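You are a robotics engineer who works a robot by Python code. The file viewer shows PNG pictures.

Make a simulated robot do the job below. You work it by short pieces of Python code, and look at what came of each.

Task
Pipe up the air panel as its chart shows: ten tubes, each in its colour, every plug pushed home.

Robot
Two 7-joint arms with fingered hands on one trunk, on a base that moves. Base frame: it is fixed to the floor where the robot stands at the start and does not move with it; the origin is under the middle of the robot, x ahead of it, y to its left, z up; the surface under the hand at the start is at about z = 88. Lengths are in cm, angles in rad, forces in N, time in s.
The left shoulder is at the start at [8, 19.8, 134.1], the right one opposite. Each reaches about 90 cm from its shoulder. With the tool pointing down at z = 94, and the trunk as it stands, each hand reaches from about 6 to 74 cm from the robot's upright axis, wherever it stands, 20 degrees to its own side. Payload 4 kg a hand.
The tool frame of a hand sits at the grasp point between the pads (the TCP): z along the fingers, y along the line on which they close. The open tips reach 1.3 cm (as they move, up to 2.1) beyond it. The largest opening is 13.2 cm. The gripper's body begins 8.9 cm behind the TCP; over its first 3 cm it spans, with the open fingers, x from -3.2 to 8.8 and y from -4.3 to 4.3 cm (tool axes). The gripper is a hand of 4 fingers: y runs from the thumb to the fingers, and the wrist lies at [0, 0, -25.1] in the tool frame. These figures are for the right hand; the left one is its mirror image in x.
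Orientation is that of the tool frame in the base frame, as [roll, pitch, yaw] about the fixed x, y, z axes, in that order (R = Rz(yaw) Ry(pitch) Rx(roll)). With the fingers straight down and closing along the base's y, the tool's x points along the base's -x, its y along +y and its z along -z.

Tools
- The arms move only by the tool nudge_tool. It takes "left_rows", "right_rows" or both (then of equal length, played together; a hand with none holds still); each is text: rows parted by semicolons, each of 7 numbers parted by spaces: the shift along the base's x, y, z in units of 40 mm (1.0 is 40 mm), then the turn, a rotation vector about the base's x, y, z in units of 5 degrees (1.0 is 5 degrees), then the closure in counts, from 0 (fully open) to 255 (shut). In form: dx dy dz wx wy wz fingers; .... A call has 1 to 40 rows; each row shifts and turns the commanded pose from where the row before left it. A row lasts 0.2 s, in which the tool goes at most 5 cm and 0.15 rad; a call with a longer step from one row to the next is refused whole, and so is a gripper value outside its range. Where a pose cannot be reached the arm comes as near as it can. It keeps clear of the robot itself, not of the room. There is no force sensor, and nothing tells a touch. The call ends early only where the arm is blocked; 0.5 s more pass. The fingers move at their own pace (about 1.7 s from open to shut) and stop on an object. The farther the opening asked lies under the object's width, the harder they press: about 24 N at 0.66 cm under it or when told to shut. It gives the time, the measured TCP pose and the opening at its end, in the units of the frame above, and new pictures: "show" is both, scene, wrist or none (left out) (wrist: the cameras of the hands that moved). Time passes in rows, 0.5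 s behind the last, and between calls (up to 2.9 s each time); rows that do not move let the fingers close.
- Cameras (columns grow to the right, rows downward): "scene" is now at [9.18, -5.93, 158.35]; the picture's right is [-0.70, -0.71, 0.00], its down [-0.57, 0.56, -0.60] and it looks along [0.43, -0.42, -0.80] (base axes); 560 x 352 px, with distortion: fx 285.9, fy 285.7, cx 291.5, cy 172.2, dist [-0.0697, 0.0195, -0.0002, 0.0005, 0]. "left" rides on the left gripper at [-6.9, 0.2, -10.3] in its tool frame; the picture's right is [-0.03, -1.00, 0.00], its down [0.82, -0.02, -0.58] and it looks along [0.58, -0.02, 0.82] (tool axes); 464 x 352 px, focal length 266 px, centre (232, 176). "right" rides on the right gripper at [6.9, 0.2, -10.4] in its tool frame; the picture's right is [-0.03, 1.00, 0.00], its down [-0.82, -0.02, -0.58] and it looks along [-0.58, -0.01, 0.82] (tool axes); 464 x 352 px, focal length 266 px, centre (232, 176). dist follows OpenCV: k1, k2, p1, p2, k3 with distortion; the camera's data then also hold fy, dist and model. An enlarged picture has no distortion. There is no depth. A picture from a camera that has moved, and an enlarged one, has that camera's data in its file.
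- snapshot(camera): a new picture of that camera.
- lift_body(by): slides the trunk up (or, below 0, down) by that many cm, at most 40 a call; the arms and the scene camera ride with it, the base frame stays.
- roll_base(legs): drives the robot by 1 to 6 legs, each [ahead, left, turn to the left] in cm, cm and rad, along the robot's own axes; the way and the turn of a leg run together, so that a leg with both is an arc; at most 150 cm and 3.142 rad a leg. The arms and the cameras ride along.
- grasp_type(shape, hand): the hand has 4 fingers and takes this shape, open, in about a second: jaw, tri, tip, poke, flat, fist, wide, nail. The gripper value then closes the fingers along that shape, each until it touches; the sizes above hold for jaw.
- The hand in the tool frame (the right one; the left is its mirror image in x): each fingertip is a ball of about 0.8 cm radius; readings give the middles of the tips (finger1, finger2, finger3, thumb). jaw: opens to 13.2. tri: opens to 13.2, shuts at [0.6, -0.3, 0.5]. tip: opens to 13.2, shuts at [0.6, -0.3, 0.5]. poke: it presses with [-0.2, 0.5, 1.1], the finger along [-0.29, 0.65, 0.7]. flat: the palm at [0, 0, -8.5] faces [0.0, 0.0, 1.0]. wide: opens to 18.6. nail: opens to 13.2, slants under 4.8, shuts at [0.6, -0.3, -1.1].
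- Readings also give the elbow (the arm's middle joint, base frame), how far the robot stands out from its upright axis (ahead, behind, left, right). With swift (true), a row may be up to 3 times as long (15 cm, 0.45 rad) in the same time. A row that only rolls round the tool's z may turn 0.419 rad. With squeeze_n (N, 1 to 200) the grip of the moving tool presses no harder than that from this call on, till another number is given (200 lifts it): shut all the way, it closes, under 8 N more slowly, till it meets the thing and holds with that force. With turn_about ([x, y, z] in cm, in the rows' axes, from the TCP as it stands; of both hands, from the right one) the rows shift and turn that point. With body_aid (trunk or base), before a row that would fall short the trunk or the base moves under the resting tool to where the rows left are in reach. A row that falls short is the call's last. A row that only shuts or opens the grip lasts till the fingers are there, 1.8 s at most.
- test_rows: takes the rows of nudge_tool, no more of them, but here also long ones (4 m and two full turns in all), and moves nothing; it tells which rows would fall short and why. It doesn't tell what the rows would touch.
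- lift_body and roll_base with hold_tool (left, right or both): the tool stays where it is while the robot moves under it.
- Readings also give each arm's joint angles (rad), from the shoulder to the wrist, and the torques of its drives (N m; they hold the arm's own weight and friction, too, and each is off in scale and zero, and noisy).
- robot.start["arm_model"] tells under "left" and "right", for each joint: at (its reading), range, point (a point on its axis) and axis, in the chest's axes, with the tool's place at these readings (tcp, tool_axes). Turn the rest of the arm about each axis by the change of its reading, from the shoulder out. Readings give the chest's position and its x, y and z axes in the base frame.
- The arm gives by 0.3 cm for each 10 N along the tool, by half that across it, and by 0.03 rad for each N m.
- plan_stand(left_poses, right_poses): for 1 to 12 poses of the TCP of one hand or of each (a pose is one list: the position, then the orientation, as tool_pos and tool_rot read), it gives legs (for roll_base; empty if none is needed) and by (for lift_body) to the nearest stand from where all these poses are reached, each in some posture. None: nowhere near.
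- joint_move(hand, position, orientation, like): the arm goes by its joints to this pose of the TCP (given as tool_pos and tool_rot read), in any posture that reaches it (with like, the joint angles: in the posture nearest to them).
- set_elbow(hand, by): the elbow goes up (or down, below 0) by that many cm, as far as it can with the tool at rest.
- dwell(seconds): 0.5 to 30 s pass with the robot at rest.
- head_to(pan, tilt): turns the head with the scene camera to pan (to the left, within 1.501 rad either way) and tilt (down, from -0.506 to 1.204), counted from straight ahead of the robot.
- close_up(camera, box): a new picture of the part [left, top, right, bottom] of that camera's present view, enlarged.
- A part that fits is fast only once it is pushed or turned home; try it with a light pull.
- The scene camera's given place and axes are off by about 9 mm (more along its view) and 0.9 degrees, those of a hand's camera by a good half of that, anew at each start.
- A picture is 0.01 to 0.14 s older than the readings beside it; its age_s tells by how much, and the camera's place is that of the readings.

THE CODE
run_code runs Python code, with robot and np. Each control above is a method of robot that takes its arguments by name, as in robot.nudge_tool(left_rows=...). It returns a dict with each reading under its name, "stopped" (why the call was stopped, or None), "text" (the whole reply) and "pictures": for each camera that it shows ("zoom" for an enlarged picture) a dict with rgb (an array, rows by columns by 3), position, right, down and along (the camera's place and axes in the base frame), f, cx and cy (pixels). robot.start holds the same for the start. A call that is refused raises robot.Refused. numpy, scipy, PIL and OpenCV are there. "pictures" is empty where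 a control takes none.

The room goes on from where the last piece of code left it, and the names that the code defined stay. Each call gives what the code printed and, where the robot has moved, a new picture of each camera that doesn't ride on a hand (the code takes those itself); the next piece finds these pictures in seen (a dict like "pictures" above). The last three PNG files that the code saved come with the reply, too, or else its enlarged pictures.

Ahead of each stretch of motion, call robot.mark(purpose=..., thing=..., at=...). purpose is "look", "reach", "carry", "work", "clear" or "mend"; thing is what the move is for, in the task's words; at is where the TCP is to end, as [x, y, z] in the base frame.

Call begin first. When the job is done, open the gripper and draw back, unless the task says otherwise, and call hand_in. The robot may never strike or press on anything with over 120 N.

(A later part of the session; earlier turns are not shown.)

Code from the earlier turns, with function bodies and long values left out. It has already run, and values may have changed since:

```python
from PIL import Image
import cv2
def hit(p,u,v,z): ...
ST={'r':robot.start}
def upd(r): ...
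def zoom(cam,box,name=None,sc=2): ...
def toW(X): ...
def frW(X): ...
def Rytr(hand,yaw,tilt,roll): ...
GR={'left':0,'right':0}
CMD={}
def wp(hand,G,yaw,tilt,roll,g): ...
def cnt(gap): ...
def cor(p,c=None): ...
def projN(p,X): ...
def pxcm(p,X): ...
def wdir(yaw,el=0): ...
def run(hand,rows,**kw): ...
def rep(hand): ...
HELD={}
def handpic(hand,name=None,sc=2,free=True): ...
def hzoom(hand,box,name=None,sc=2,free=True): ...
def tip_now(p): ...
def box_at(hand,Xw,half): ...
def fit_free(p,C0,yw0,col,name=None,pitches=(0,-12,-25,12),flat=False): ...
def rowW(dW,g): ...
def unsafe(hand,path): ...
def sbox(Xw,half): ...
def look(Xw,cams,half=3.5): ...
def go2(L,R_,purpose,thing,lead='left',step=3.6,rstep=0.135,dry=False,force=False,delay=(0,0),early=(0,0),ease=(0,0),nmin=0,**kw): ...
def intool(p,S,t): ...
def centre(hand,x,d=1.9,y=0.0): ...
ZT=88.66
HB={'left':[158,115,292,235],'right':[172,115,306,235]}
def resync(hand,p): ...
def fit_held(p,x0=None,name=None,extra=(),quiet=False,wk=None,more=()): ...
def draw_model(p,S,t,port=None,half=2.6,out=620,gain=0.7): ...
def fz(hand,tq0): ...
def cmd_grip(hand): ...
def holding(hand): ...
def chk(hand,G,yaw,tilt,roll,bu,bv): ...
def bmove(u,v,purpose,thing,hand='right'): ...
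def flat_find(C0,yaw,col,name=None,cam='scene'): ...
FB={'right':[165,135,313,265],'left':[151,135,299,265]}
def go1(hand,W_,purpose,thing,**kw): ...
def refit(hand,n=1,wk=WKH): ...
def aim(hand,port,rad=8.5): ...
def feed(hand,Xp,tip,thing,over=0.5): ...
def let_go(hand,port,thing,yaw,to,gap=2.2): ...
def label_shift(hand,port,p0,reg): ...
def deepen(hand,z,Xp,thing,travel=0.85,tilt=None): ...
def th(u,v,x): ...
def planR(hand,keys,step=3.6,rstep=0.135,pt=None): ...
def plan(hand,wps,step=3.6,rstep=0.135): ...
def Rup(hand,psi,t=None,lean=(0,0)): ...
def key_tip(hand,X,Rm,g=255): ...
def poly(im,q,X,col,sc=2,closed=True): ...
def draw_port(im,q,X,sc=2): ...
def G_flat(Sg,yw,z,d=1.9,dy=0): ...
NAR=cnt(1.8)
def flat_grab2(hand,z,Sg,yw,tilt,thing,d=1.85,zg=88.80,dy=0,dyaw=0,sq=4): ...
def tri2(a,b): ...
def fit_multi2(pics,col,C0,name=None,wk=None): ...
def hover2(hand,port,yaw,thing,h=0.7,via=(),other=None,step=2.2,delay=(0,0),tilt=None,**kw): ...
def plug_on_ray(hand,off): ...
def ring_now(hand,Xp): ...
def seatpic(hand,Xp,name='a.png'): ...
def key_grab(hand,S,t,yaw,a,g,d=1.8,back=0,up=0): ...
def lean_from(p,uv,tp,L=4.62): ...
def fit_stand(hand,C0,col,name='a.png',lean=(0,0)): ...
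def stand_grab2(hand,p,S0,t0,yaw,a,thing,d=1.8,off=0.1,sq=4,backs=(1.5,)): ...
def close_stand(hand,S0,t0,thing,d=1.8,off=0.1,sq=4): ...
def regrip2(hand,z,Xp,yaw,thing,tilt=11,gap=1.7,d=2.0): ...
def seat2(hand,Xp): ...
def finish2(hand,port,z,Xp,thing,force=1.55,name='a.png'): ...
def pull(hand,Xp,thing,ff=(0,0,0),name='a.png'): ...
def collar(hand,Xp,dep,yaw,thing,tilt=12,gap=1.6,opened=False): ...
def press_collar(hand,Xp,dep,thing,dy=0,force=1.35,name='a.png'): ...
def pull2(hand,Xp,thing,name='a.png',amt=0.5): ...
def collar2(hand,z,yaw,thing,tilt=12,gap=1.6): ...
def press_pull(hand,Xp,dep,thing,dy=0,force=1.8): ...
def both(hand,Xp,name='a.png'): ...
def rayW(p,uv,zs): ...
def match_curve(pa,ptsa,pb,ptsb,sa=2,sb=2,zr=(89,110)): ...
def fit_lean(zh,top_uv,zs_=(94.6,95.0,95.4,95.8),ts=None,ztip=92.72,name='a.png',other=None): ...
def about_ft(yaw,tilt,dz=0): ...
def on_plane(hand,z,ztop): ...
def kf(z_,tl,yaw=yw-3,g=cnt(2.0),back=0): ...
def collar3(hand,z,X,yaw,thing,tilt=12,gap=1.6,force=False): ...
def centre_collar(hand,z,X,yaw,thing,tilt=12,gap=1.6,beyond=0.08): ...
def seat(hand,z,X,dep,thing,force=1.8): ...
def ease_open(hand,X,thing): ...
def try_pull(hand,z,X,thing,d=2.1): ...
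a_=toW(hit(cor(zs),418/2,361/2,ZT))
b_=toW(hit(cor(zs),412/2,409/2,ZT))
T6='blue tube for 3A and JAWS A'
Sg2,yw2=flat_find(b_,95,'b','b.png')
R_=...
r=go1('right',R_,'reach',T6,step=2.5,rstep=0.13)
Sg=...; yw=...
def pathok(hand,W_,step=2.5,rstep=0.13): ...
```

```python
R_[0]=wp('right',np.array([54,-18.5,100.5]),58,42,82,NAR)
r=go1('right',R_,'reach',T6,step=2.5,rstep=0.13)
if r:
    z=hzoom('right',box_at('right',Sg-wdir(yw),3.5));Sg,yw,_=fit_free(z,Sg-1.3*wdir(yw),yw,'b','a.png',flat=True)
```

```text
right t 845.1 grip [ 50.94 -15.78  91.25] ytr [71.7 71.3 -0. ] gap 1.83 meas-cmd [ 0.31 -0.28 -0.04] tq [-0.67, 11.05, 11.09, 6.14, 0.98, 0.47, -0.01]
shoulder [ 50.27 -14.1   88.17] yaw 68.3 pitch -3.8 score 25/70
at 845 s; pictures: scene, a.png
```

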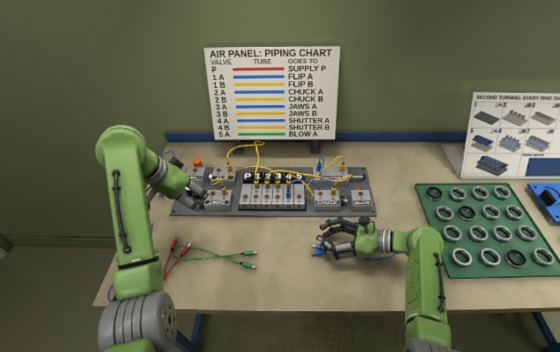

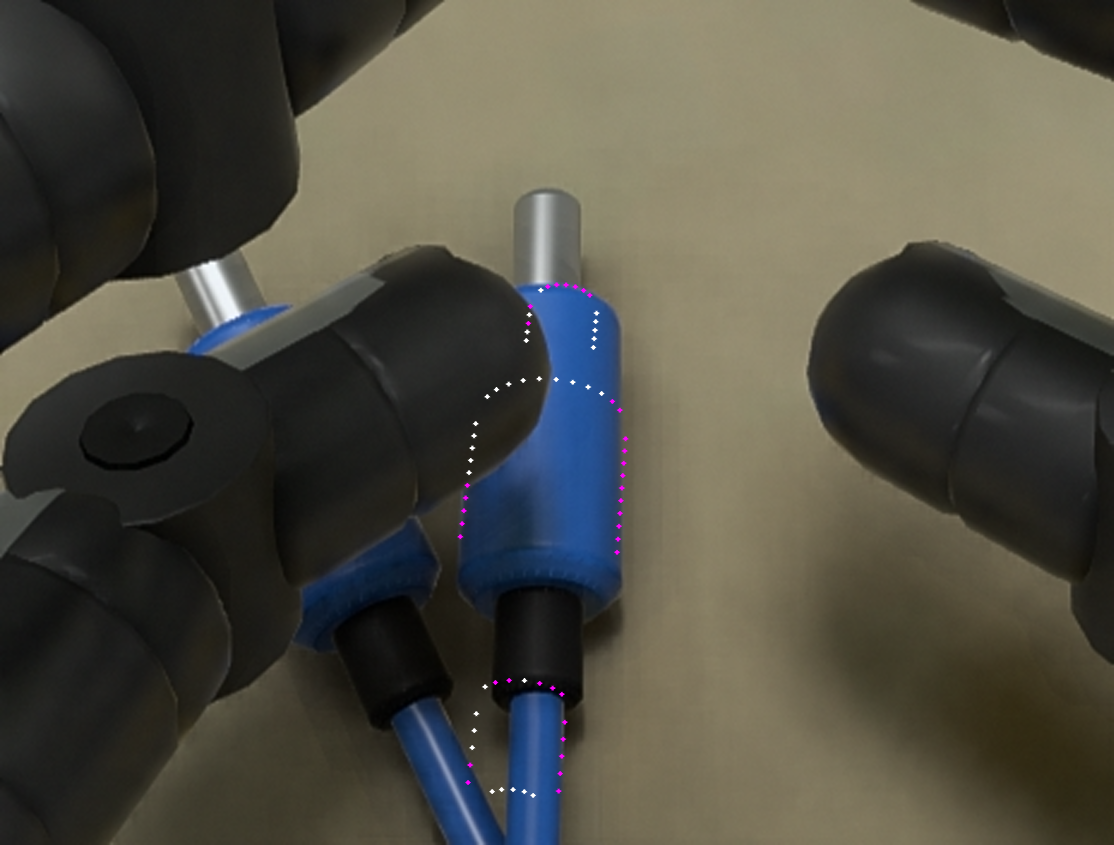

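```python
S0=np.array([50.55,-13.48,88.66]);fit_held(z,intool(z,S0,wdir(72)),'a.png');S,t=on_plane('right',z,ZT-0.28);print(S,t,np.degrees(np.arctan2(t[1],t[0])))
```

```text
in tool: d 1.97 off 2.61 y -1.02 a 18.8 b -0.4
right held: d 1.97 off 2.68 y -1.13 a 19.2 b -0.5 q 0.76
in tool: d 1.94 off 2.63 y -1.13 a 19.2 b -0.5
[ 50.44 -13.45  88.65] [0.31 0.95 0.01] 72.17492391214353
at 845 s; pictures: a.png
```

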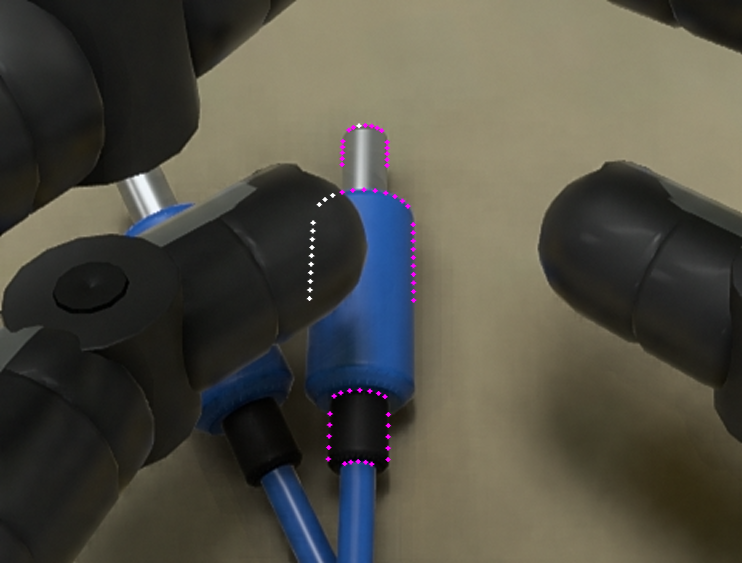

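```python
Sg=np.r_[S[:2],ZT];yw=72.2;resync('right',z)
W_=[wp('right',G_flat(Sg,yw,90.0,d=1.3,dy=-0.7),yw,68,0,NAR),wp('right',G_flat(Sg,yw,89.3,d=1.3,dy=-0.45),yw,66,0,NAR),wp('right',G_flat(Sg,yw,89.2,d=1.3,dy=0),yw,66,0,cnt(3.5)),wp('right',G_flat(Sg,yw,89.2,d=1.3,dy=0.8),yw,66,0,cnt(6.5))]
go1('right',W_,'reach',T6,step=0.45)
z=hzoom('right',FB['right']);fit_held(z,intool(z,Sg,wdir(yw)),'a.png');S,t=on_plane('right',z,ZT-0.28);print(S,t,np.degrees(np.arctan2(t[1],t[0])));handpic('right','b.png',2);
```

```text
right t 847.8 grip [ 49.35 -14.63  89.39] ytr [72.3 66.2 -0.5] gap 6.86 meas-cmd [ 0.09 -0.19  0.19] tq [-0.55, 6.03, 7.74, 3.3, -0.56, -0.76, -0.32]
in tool: d 1.36 off 0.74 y 0.71 a 23.8 b -0.2
right held: d 1.12 off 0.12 y 0.22 a 22.5 b 0.5 q 0.03
in tool: d 1.47 off 0.68 y 0.23 a 22.5 b 0.5
[ 50.02 -13.23  88.69] [ 0.32  0.95 -0.02] 71.43924145240115
at 848 s; pictures: scene, a.png, b.png
```

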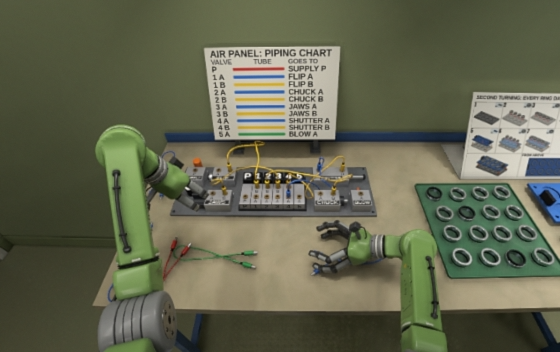

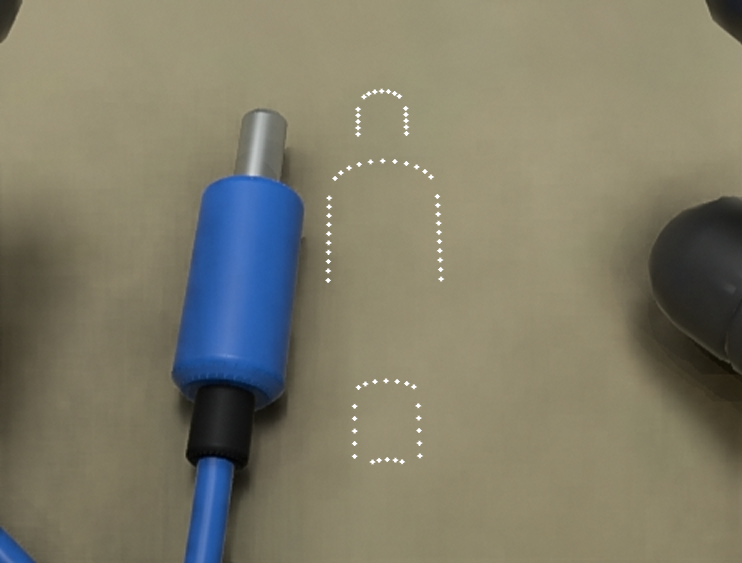

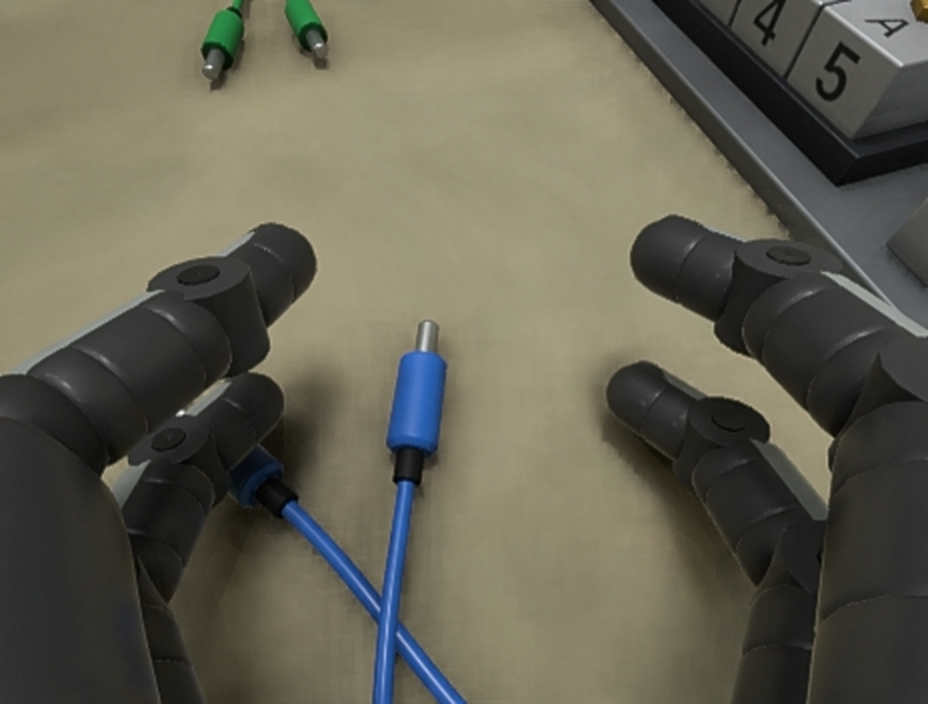

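```python
fit_held(z,[1.3,0.7,-1.45,23/30,6/30],'a.png');S,t=on_plane('right',z,ZT-0.28);yw=np.degrees(np.arctan2(t[1],t[0]));Sg=np.r_[S[:2],ZT];print(S,t,yw)
p=handpic('right');
for uv in [(250,470),(280,497),(380,610)]:
    X=toW(hit(cor(p),uv[0]/2,uv[1]/2,88.6));print(X,'lat %.1f d %.1f'%((X-Sg)@wdir(yw+90),-(X-Sg)@wdir(yw)))
print(ST['r']['right_fingertips'],fz('right',np.array([-0.67, 11.05, 11.09, 6.14, 0.98, 0.47, -0.01])))
```

```text
right held: d 1.39 off 0.81 y -1.51 a 22.6 b 4.8 q 0.90
in tool: d 1.32 off 0.70 y -1.49 a 22.6 b 4.8
[ 48.43 -12.86  88.69] [ 0.39  0.92 -0.02] 67.14177601320198
[ 43.53 -14.33  88.6 ] lat 3.9 d 3.3
[ 44.15 -15.24  88.6 ] lat 3.0 d 3.9
[ 45.86 -18.39  88.6 ] lat 0.2 d 6.1
[[1.78, 4.05, 0.55], [-1.78, 4.05, 0.47], [-1.76, -5.56, 0.45], [1.96, -4.09, 0.5]] [3.82 0.5  6.03]
at 848 s; pictures: a.png
```

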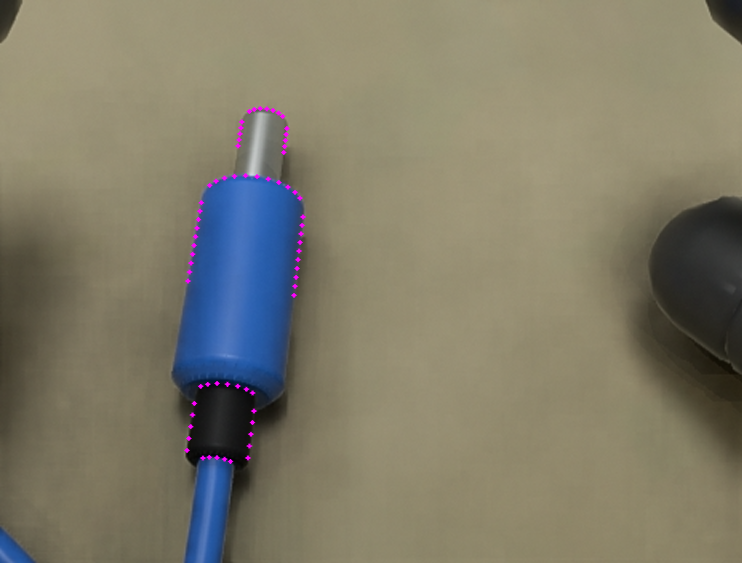

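```python
resync('right',z);g=cmd_grip('right')
W_=[wp('right',g+[0,0,1.1],72,66,0,cnt(6.5)),wp('right',G_flat(Sg,yw,90.2,d=1.4,dy=-0.2),yw+2,64,0,cnt(2.4)),wp('right',G_flat(Sg,yw,89.3,d=1.4,dy=-1.2),yw,64,0,cnt(2.2)),wp('right',G_flat(Sg,yw,89.1,d=1.9,dy=-4.2),yw-6,66,0,cnt(2.2))]
go1('right',W_,'reach',T6,step=0.8)
handpic('right','b.png',2);z=hzoom('right',FB['right']);fit_held(z,[1.7,0.5,-0.4,24/30,0],'a.png');S,t=on_plane('right',z,ZT-0.28);print(S,t,np.degrees(np.arctan2(t[1],t[0])));print(ST['r']['right_fingertips'])
```

```text
right t 851.2 grip [ 51.35 -16.12  88.89] ytr [60.7 66.5  0.2] gap 2.1 meas-cmd [-0.22  0.11 -0.21] tq [-0.83, 7.73, 10.49, 5.3, 0.55, 0.13, 0.04]
right held: d 1.83 off 0.27 y -0.39 a 23.9 b 6.3 q 0.93
in tool: d 1.82 off 0.26 y -0.38 a 23.9 b 6.3
[ 52.12 -14.39  88.65] [0.58 0.81 0.01] 54.543903190396485
[[1.79, 1.87, 0.56], [-1.82, 2.04, 0.57], [-1.74, -1.9, 0.52], [1.89, -1.93, 0.5]]
at 851 s; pictures: scene, b.png, a.png
```

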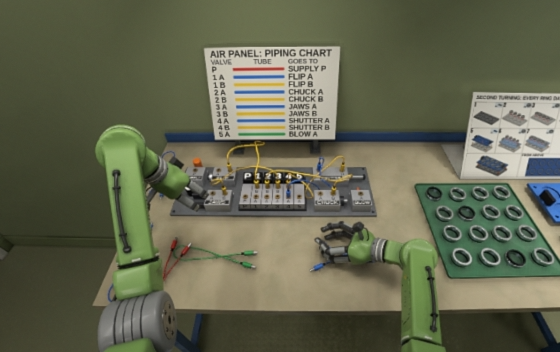

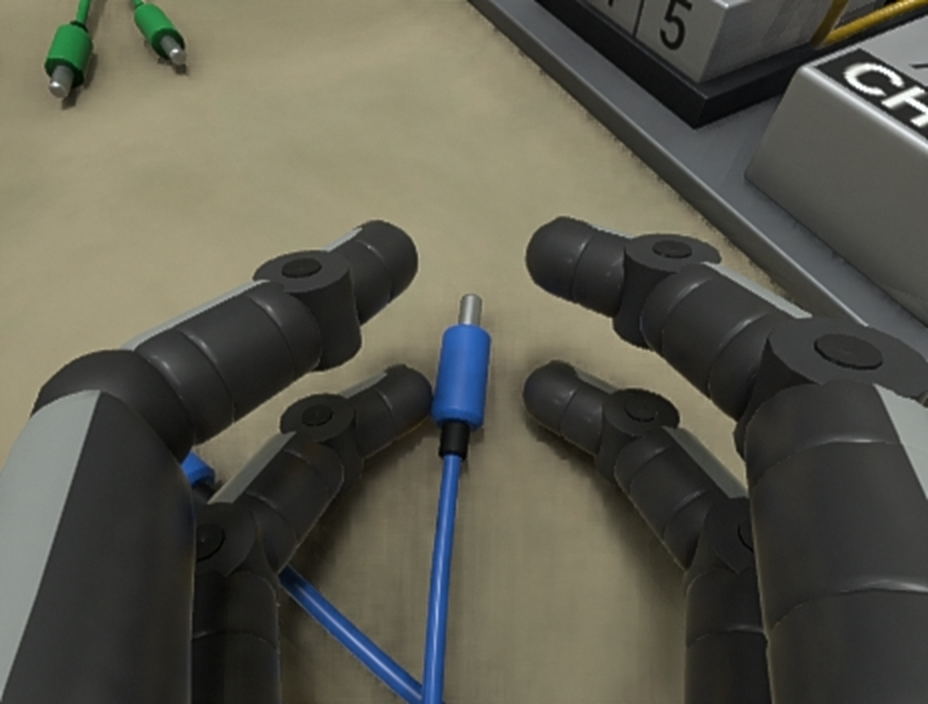

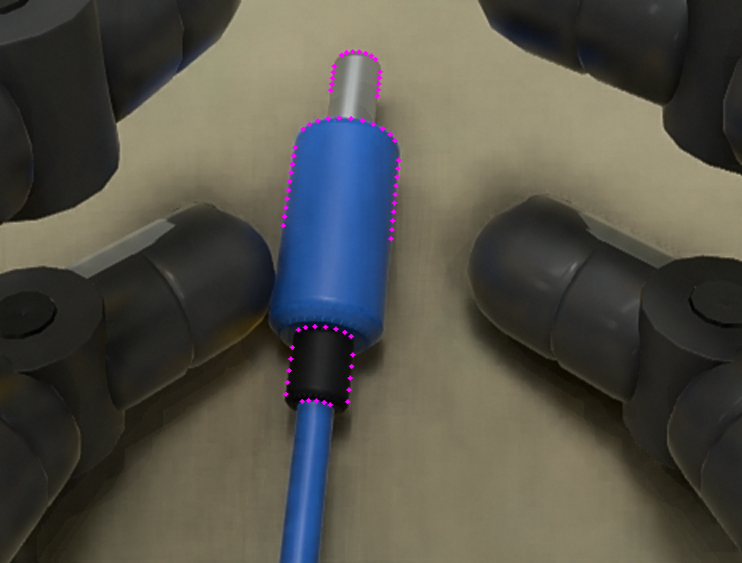

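```python
Sg=np.r_[S[:2],ZT];yw=54.5;resync('right',z);tq=np.array(ST['r']['right_joint torques'])
go1('right',[wp('right',G_flat(Sg,yw,88.72,d=1.85,dy=-0.2),yw+2,70,0,GR['right'])],'reach',T6,step=0.8)
z=hzoom('right',FB['right']);fit_held(z,intool(z,Sg,wdir(yw)));print(fz('right',tq));x=HELD['right']['x']
if x[1]<0.3 and abs(x[2])<0.45:
    run('right',[rowW([0,0,0],255)],squeeze_n=4)
    z=hzoom('right',FB['right'],free=False);fit_held(z,[1.85,0.15,0,x[3],x[4]],'a.png',wk=[1,1,0.6,1,1,1,1]);print(ST['r']['right_fingertips'][1:3],holding('right'))
```

```text
right t 852.0 grip [ 51.24 -16.03  88.79] ytr [56.2 70.1  0. ] gap 2.14 meas-cmd [ 0.03 -0.02  0.07] tq [-0.11, 6.81, 8.83, 4.92, 0.27, 0.01, 0.05]
in tool: d 1.81 off 0.08 y -0.26 a 19.8 b 1.8
right held: d 1.82 off 0.21 y -0.26 a 20.3 b 1.7 q 0.94
[1.11 1.38 1.21]
right held: d 1.81 off 0.24 y -0.02 a 20.2 b 1.4 q 0.92
[[-1.83, 1.25, 0.61], [-1.73, -1.2, 0.5]] True
at 853 s; pictures: scene, a.png
```

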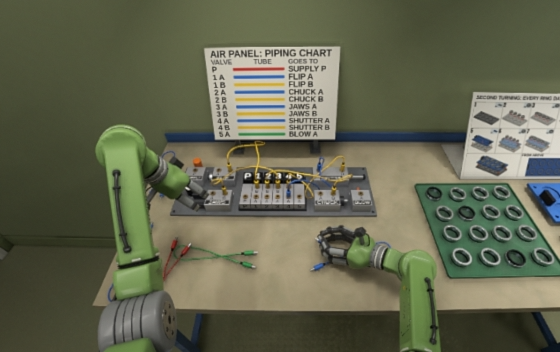

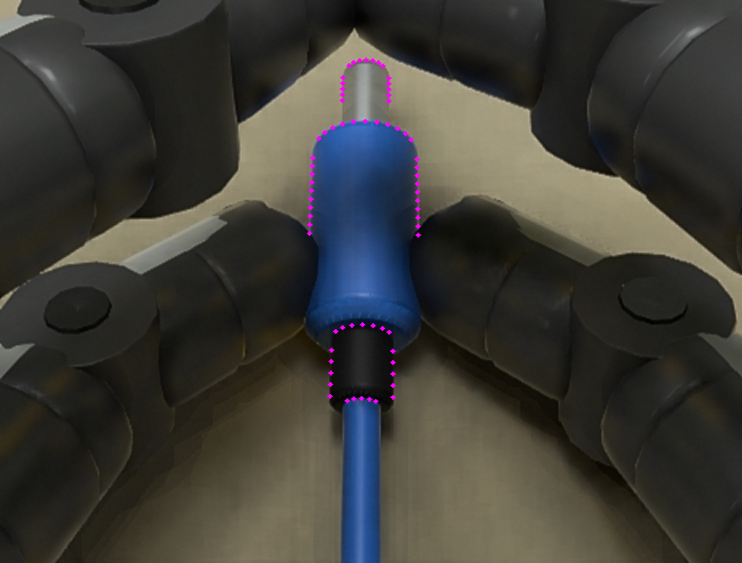

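```python
g=cmd_grip('right')
R_=[wp('right',g+[0,0,3],57,72,0,255),wp('right',np.array([53,-13,110.]),66,98,2,255),wp('right',np.array([55.5,-6,134.5]),75,134,5,255)]
L_=[wp('left',np.array([51,3,97.]),-48,20,180,cnt(2.1))]
print(pathok('right',R_),pathok('left',L_))
r=go2(L_,R_,'carry',T6,lead='right',step=3.0,ease=(0,1),delay=(8,0))
handpic('left','b.png',2);zs=zoom('scene',sbox(np.array([53,-7,92.]),13),'a.png',2)
```

```text
(False, 21, 'Dmax 50 outmin 4.5 bend 82') (False, 10, 'Dmax 44 outmin 10.7 bend 107')
left t 859.4 grip [51.27  2.74 96.97] ytr [-48.3  19.9 179.6] gap 2.25 meas-cmd [ 0.27 -0.26 -0.02] tq [0.34, 9.95, 10.96, 5.21, 0.51, 0.21, 0.02]
right t 859.4 grip [ 55.46  -6.03 134.39] ytr [ 74.7 134.2   4.4] gap 0.28 meas-cmd [-0.03 -0.04 -0.11] tq [0.01, 13.8, 12.21, 6.25, 0.75, 0.29, 0.01]
at 860 s; pictures: scene, b.png, a.png
```

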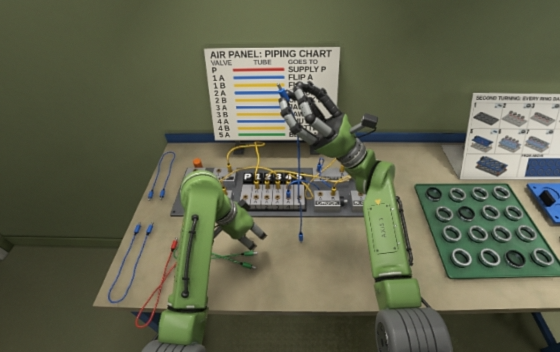

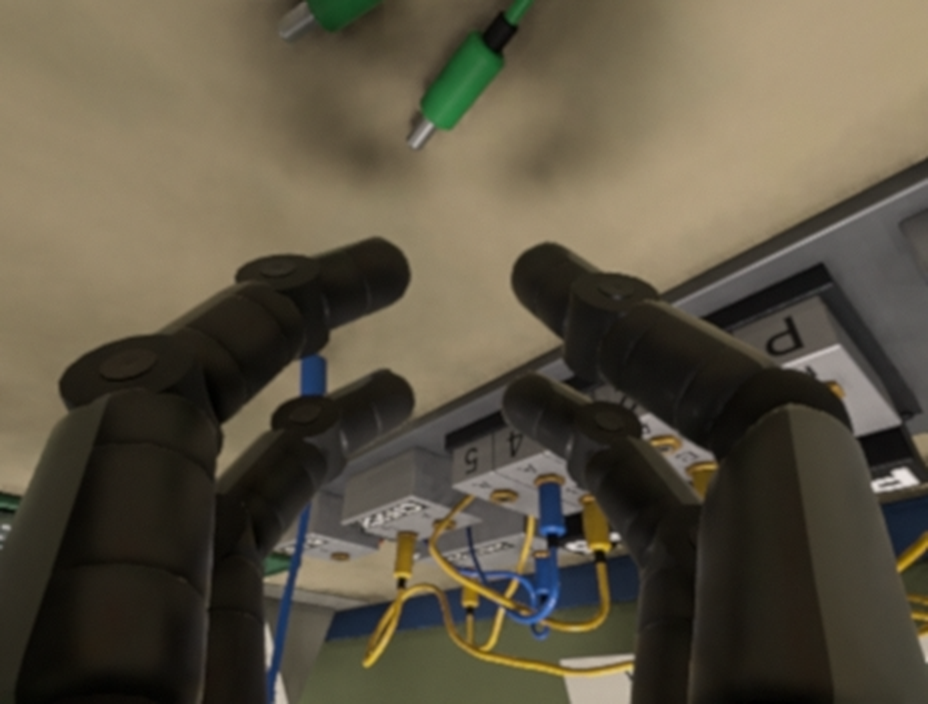

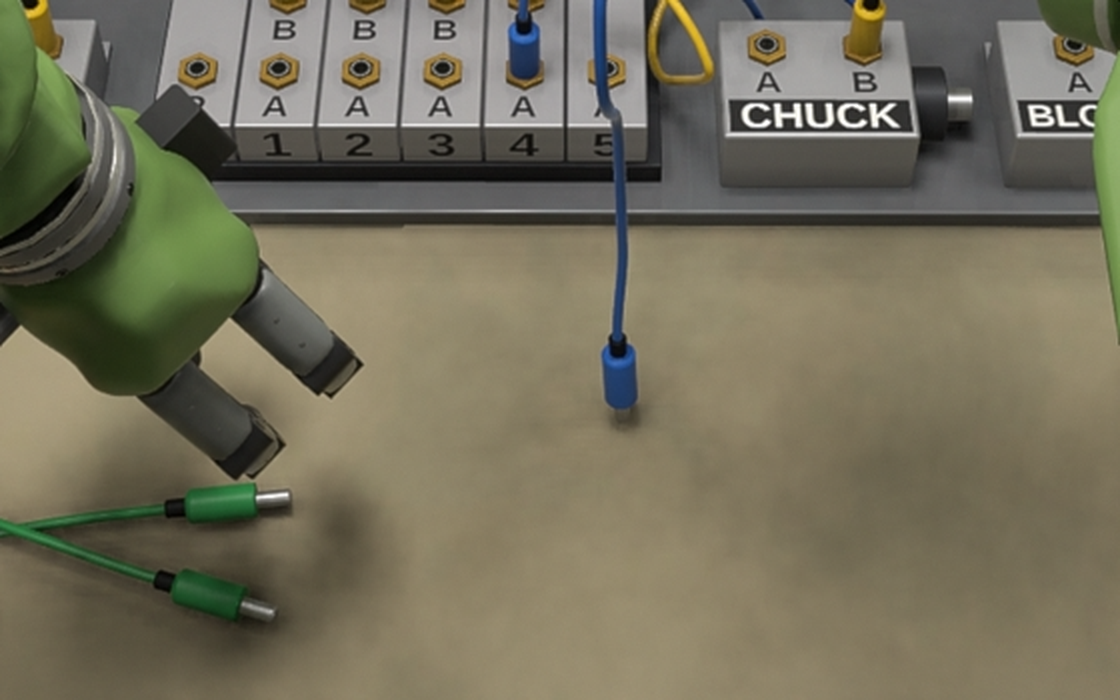

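```python
C0=toW(hit(cor(zs),620/2,378/2,90.6));print(C0)
G=np.r_[C0[:2],92.2]-4.2*wdir(-45)
r=go1('left',[wp('left',G,-45,16,180,cnt(2.1))],'reach',T6,step=2.2)
z,S0,t0=fit_stand('left',C0,'b');zz=look(S0+[0,0,1],['scene'],2.5)[0];Image.fromarray(draw_model(zz,S0,t0,None,half=3,out=500)).save('b.png')
```

```text
[52.43 -9.28 90.6 ]
left t 862.8 grip [49.68 -6.41 92.11] ytr [-44.8  15.8 180.3] gap 2.25 meas-cmd [ 0.21 -0.09 -0.08] tq [0.17, 10.11, 10.52, 5.85, 0.41, 0.12, -0.01]
shoulder [52.49 -9.37 89.19] axis [-0.18 -0.03 -0.98] lean 11 q 0.90
at 863 s; pictures: scene, a.png, b.png
```

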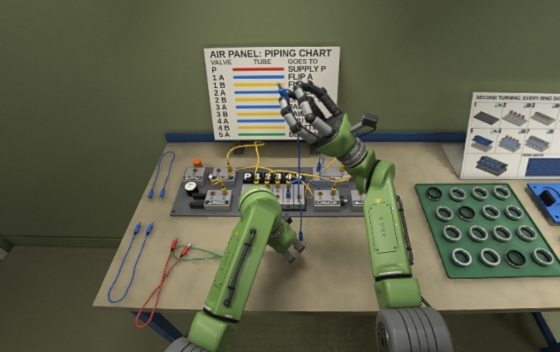

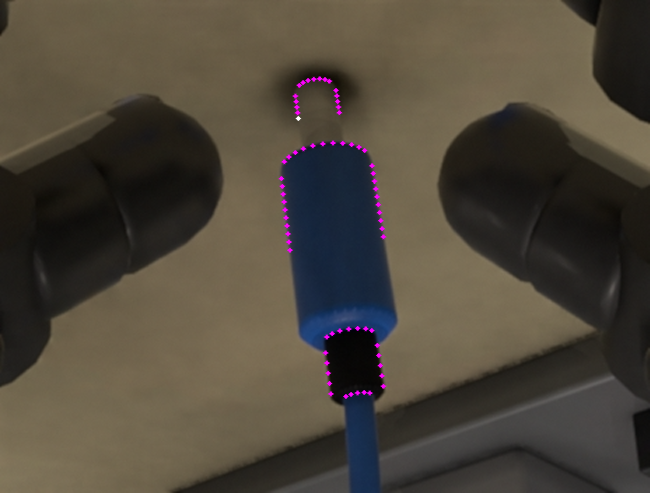

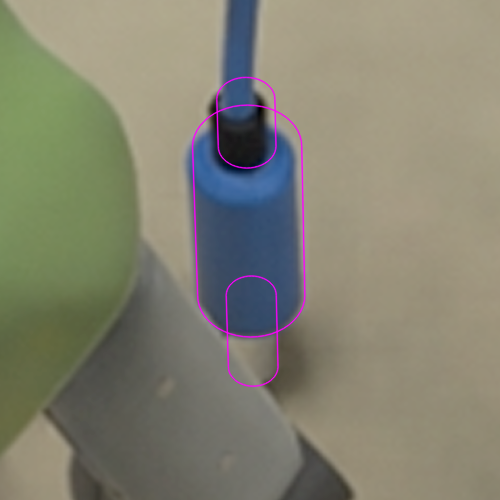

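```python
def stand_reach(hand,p,S0,t0,yaw,a,thing,d=1.8,off=0.1):
    resync(hand,p);K=[key_grab(hand,S0,t0,yaw,a,cnt(2.1),d=d,back=1.5,up=0.15),key_grab(hand,S0,t0,yaw,a,cnt(2.1),d=d,back=off)]
    if not go1(hand,K,'reach',thing,step=1.2,rstep=0.1): return None
    z=hzoom(hand,HB[hand]);fit_held(z,intool(z,S0,t0),'a.png',wk=[0.5,0.2,1,1,1,1,1]);on_plane(hand,z,88.03);return z
z=stand_reach('left',z,S0,t0,-45,15,T6)
zz=look(S0+[0,0,1],['scene'],2.5)[0];tip,t=tip_now(z);im=draw_model(zz,tip-1.28*t,t,None,half=3.5,out=700)
q=cor(zz);c=projN(q,frW(tip-1.28*t-0.8*t))[0];k=pxcm(q,frW(tip-1.28*t))
for f_ in ST['r']['left_fingertips']:
    uv=(projN(q,z['P']+z['R']@np.array(f_))[0]-(c-3.5*k))*700/(7*k);cv2.circle(im,(int(uv[0]),int(uv[1])),80,(0,255,255),1)
Image.fromarray(im).save('b.png')
```

```text
left t 864.5 grip [52.87 -9.24 91.04] ytr [-90.1  12.  134.2] gap 2.25 meas-cmd [0.13 0.02 0.09] tq [0.29, 14.18, 10.65, 5.47, 0.41, 0.11, 0.02]
in tool: d 1.89 off 0.03 y 0.04 a 14.7 b -0.1
left held: d 1.98 off 0.09 y 0.04 a 14.2 b -0.2 q 0.90
in tool: d 1.76 off -0.16 y 0.04 a 14.2 b -0.2
at 865 s; pictures: scene, a.png, b.png
```

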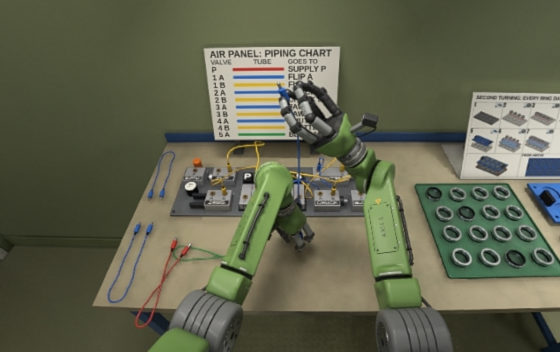

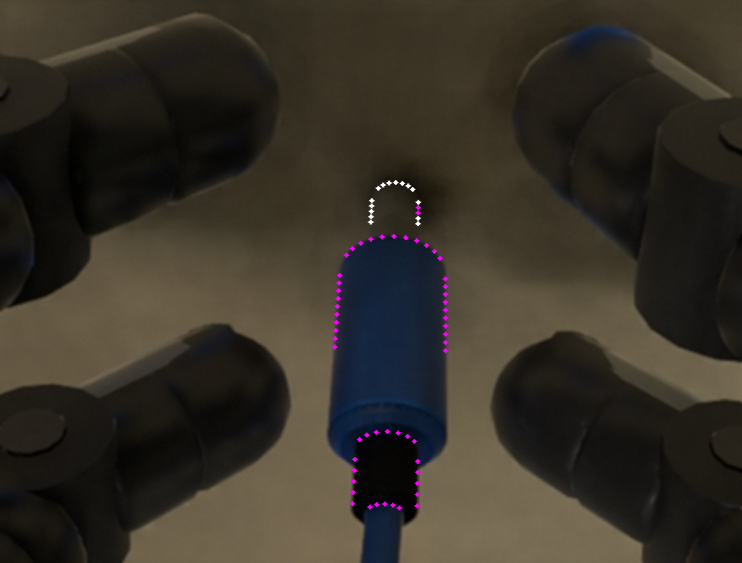

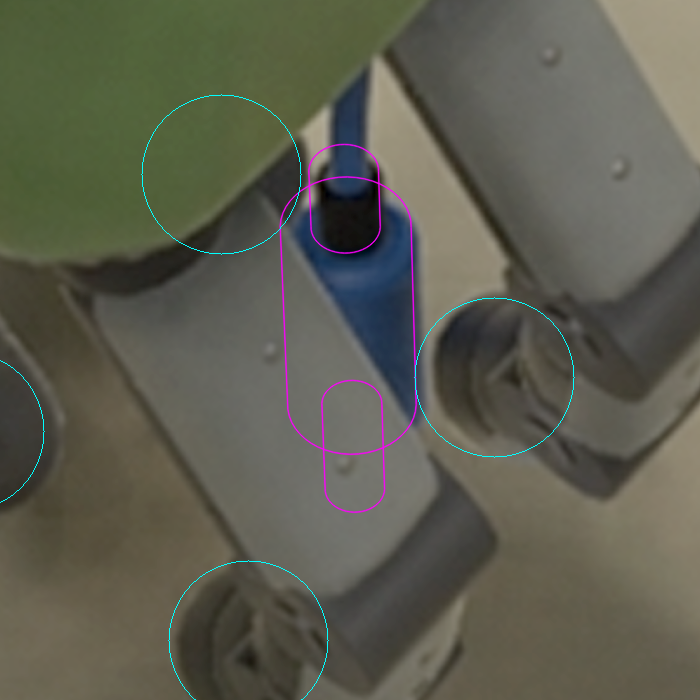

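```python
def stand_close(hand,thing,d=1.8,off=0.05,sq=4):
    x=HELD[hand]['x'];dv=centre(hand,[x[0],x[1]-off,x[2],x[3]],d=d);robot.mark(purpose='reach',thing=thing,at=list((CMD[hand][0]+dv).round(1)))
    run(hand,([np.r_[dv/4,0,0,0,GR[hand]]] if np.linalg.norm(dv)>0.08 else [])+[rowW([0,0,0],255)],squeeze_n=sq)
    z=hzoom(hand,HB[hand],free=False);fit_held(z,[d,off,0,x[3],0],'a.png',wk=[0.5,0.3,1,1,1,1,1]);print(ST['r'][hand+'_fingertips'][1:3]);on_plane(hand,z,88.03);return holding(hand)
print(stand_close('left',T6,off=0.08));z=refit('right');print(ST['r']['right_fingertips'][1:3])
```

```text
left held: d 1.98 off 0.38 y 0.19 a 13.5 b -1.2 q 0.88
[[1.77, 1.37, 0.51], [1.77, -0.97, 0.44]]
in tool: d 1.75 off 0.13 y 0.18 a 13.5 b -1.2
True
right held: d 1.75 off 0.18 y -0.02 a 23.4 b 1.1 q 0.85
[[-1.83, 1.25, 0.61], [-1.73, -1.2, 0.5]]
at 867 s; pictures: scene, a.png
```

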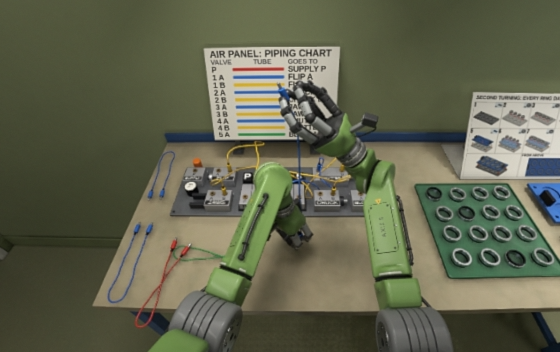

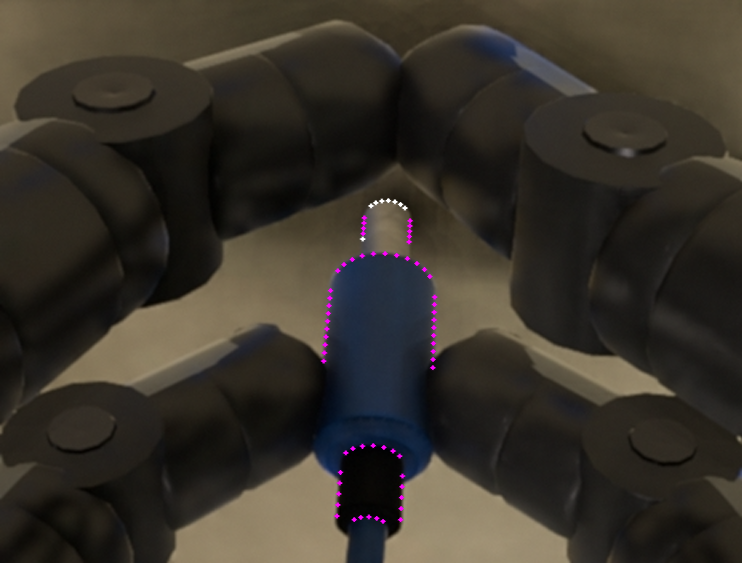

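```python
g=cmd_grip('left')
L_=[(g+[0,0.5,3.5],CMD['left'][1],255),wp('left',np.array([58,6,101.]),-40,15,180,255),wp('left',np.array([65,16,105.]),-35,14,180,255)]
R_=[wp('right',np.array([55,-7,123.]),68,105,35,255),wp('right',np.array([55,-9,113.]),48,65,115,255),wp('right',np.array([56,-5,103.]),0,22,180,255)]
print(pathok('right',R_),pathok('left',L_))
r=go2(L_,R_,'carry',T6,lead='right',step=3.0,early=(8,0),delay=(0,0))
zs=zoom('scene',sbox(np.array([62,4,102.]),22),'a.png',2);handpic('right','b.png',2);handpic('left','c.png',2);
```

```text
Traceback (most recent call last):
  File "code361", line 4, in <module>
    print(pathok('right',R_),pathok('left',L_))
                             ~~~~~~^^^^^^^^^^^
  File "code350", line 2, in pathok
    pth=plan(hand,W_,step,rstep);b,s_=unsafe(hand,pth);return bool(b),len(pth),'Dmax %.0f outmin %.1f bend %.0f'%(s_[:,0].max(),s_[:,1].min(),s_[:,5].max())
  File "code198", line 20, in plan
    if isinstance(wps[0],tuple): return planR(hand,wps,step,rstep)
                                        ~~~~~^^^^^^^^^^^^^^^^^^^^^
  File "code198", line 6, in planR
    seg=[max(0.3,np.linalg.norm(b[0]-a[0])/step,Rot.from_matrix(b[1]@a[1].T).magnitude()/rstep) for a,b in zip(K[:-1],K[1:])];t=np.r_[0,np.cumsum(seg)]
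                                                                ~~~~^~~~~~~
ValueError: matmul: Input operand 0 does not have enough dimensions (has 0, gufunc core with signature (n?,k),(k,m?)->(n?,m?) requires 1)
at 867 s; pictures: none, as the robot has not moved
```

```python
def ky(hand,G,yaw,tilt,roll=180,g=255): return (np.array(G,float),Rytr(hand,yaw,tilt,roll),g)
L_=[(g+[0,0.5,3.5],CMD['left'][1],255),ky('left',[58,6,101],-40,15),ky('left',[65,16,105],-35,14)]
print(pathok('right',R_),pathok('left',L_))
r=go2(L_,R_,'carry',T6,lead='right',step=3.0,early=(8,0),delay=(0,0))
zs=zoom('scene',sbox(np.array([62,4,102.]),22),'a.png',2);handpic('right','b.png',2);handpic('left','c.png',2);
```

```text
(False, 29, 'Dmax 48 outmin 6.5 bend 97') (False, 16, 'Dmax 54 outmin 17.3 bend 102')
left t 873.1 grip [ 65.    16.04 104.96] ytr [-36.9  13.8 178.2] gap 0.11 meas-cmd [ 0.01  0.05 -0.03] tq [0.2, 16.69, 12.13, 5.38, 0.37, 0.09, 0.05]
right t 873.1 grip [ 56.19  -4.81 102.88] ytr [  0.2  21.7 179.8] gap 0.28 meas-cmd [ 0.19  0.19 -0.11] tq [0.08, 13.52, 12.84, 6.19, -0.09, 0.03, 0.0]
at 873 s; pictures: scene, a.png, b.png, c.png
```

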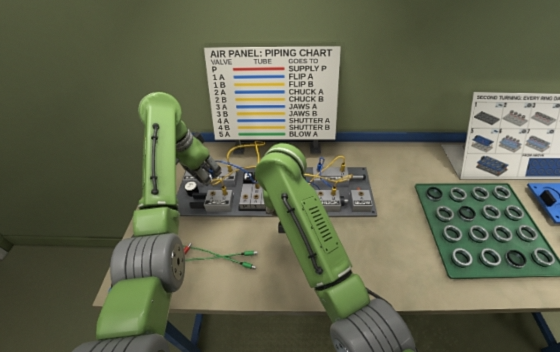

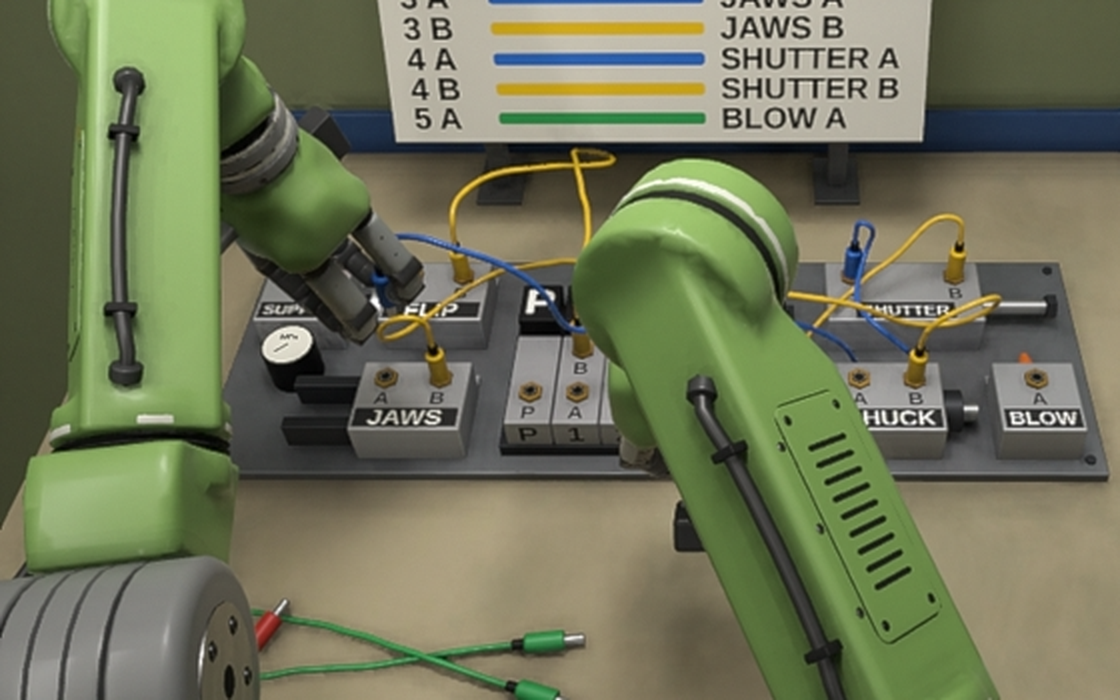

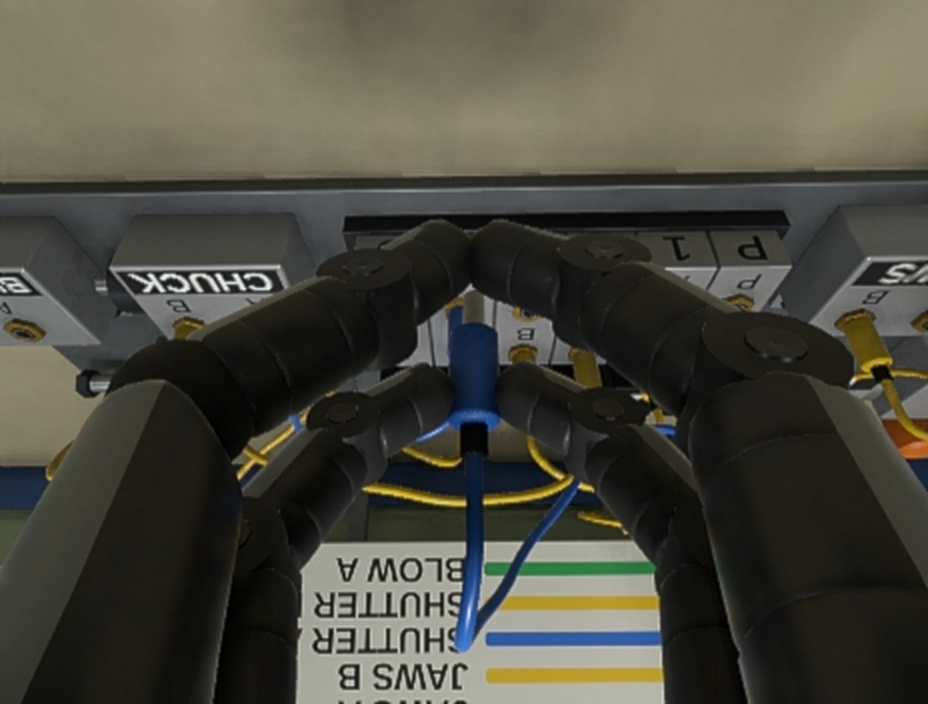

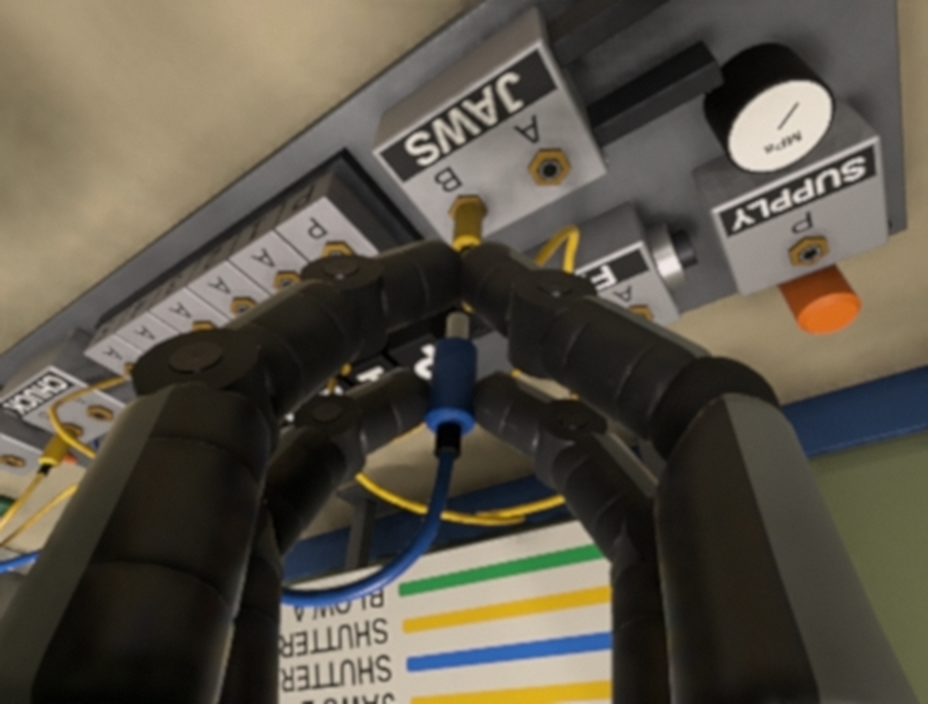

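```python
z=refit('right');plug_on_ray('right',0.17)
r=hover2('right','3A',-25,T6,via=[[61.5,-2,100.5]])
Xp,tip,t,ok=aim('right','3A');both('right',Xp,'a.png');handpic('right','b.png',2);print(ST['r']['right_fingertips'][1:3])
```

```text
right held: d 1.76 off 0.13 y -0.03 a 25.2 b 0.5 q 0.82
right t 875.8 grip [65.51 -2.05 96.89] ytr [-26.2  25.2 181. ] gap 0.28 meas-cmd [ 0.04  0.07 -0.  ] tq [0.12, 19.82, 13.15, 6.58, -0.37, 0.13, -0.06]
right held: d 1.75 off 0.11 y -0.03 a 22.6 b 0.7 q 0.79
[('1A', array([0.04, 0.08]))]
tip-port [ 0.09 -0.02  0.72] axis [ 0.04 -0.02 -1.  ] ports seen
[[-1.82, 1.19, 0.43], [-1.73, -1.2, 0.5]]
at 876 s; pictures: scene, a.png, b.png
```

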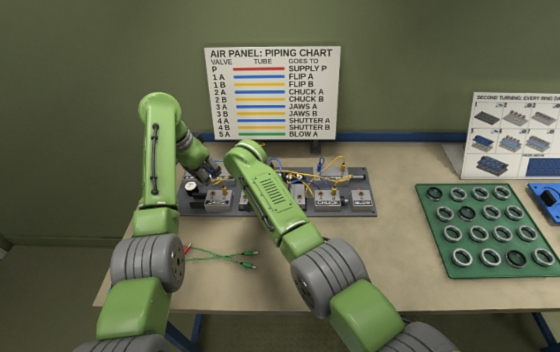

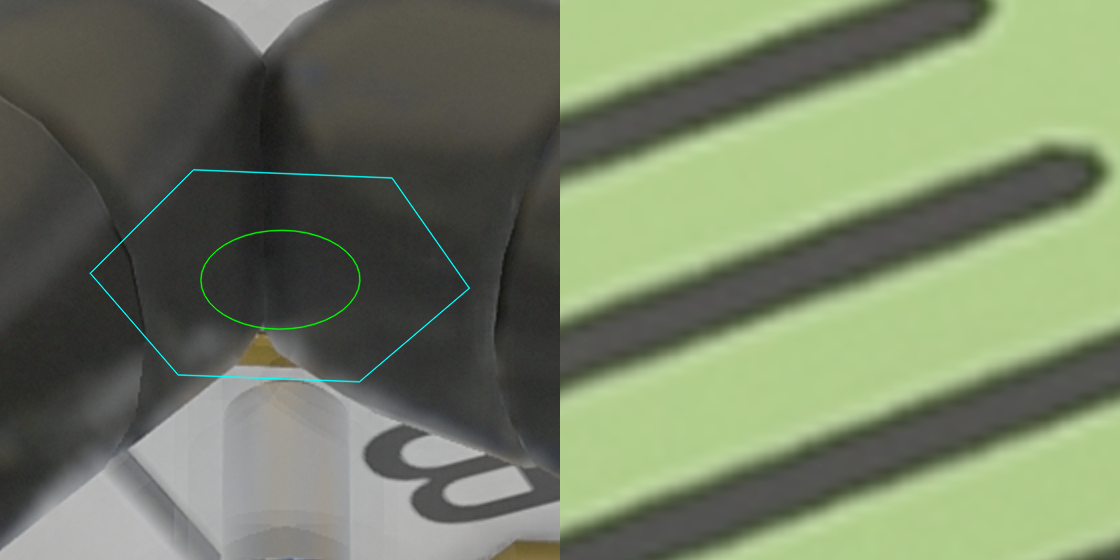

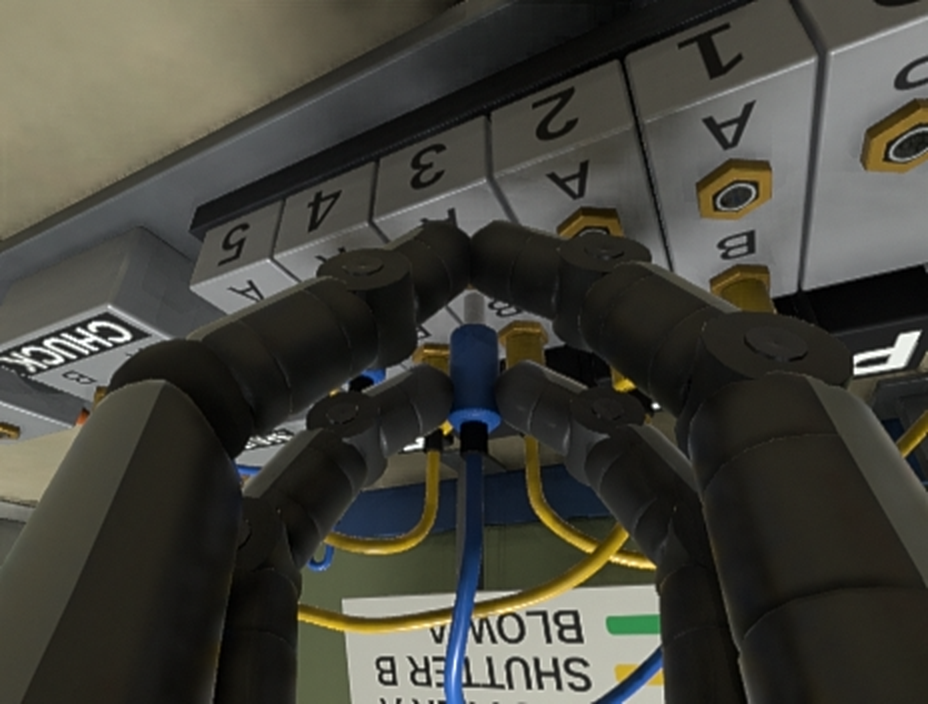

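```python
Xp=Xp-0.03*wdir(-25)
z=feed('right',Xp,tip,T6,over=0.85);rep('right');print(ST['r']['right_fingertips'][1:3]);both('right',Xp,'a.png')
```

```text
right held: d 1.80 off 0.34 y -0.04 a 24.3 b 0.3 q 0.82
t 877.3 F [-0.3 -0.2  4.1] tip-port [ 0.07 -0.07 -0.79] axis [ 0.01 -0.01 -1.  ]
right t 877.3 grip [65.33 -2.   95.46] ytr [-26.2  25.3 181. ] gap 0.29 meas-cmd [-0.02  0.08  0.13] tq [-0.14, 17.74, 10.4, 5.56, -0.02, 0.17, -0.05]
[[-1.82, 1.19, 0.43], [-1.73, -1.2, 0.5]]
at 877 s; pictures: scene, a.png
```

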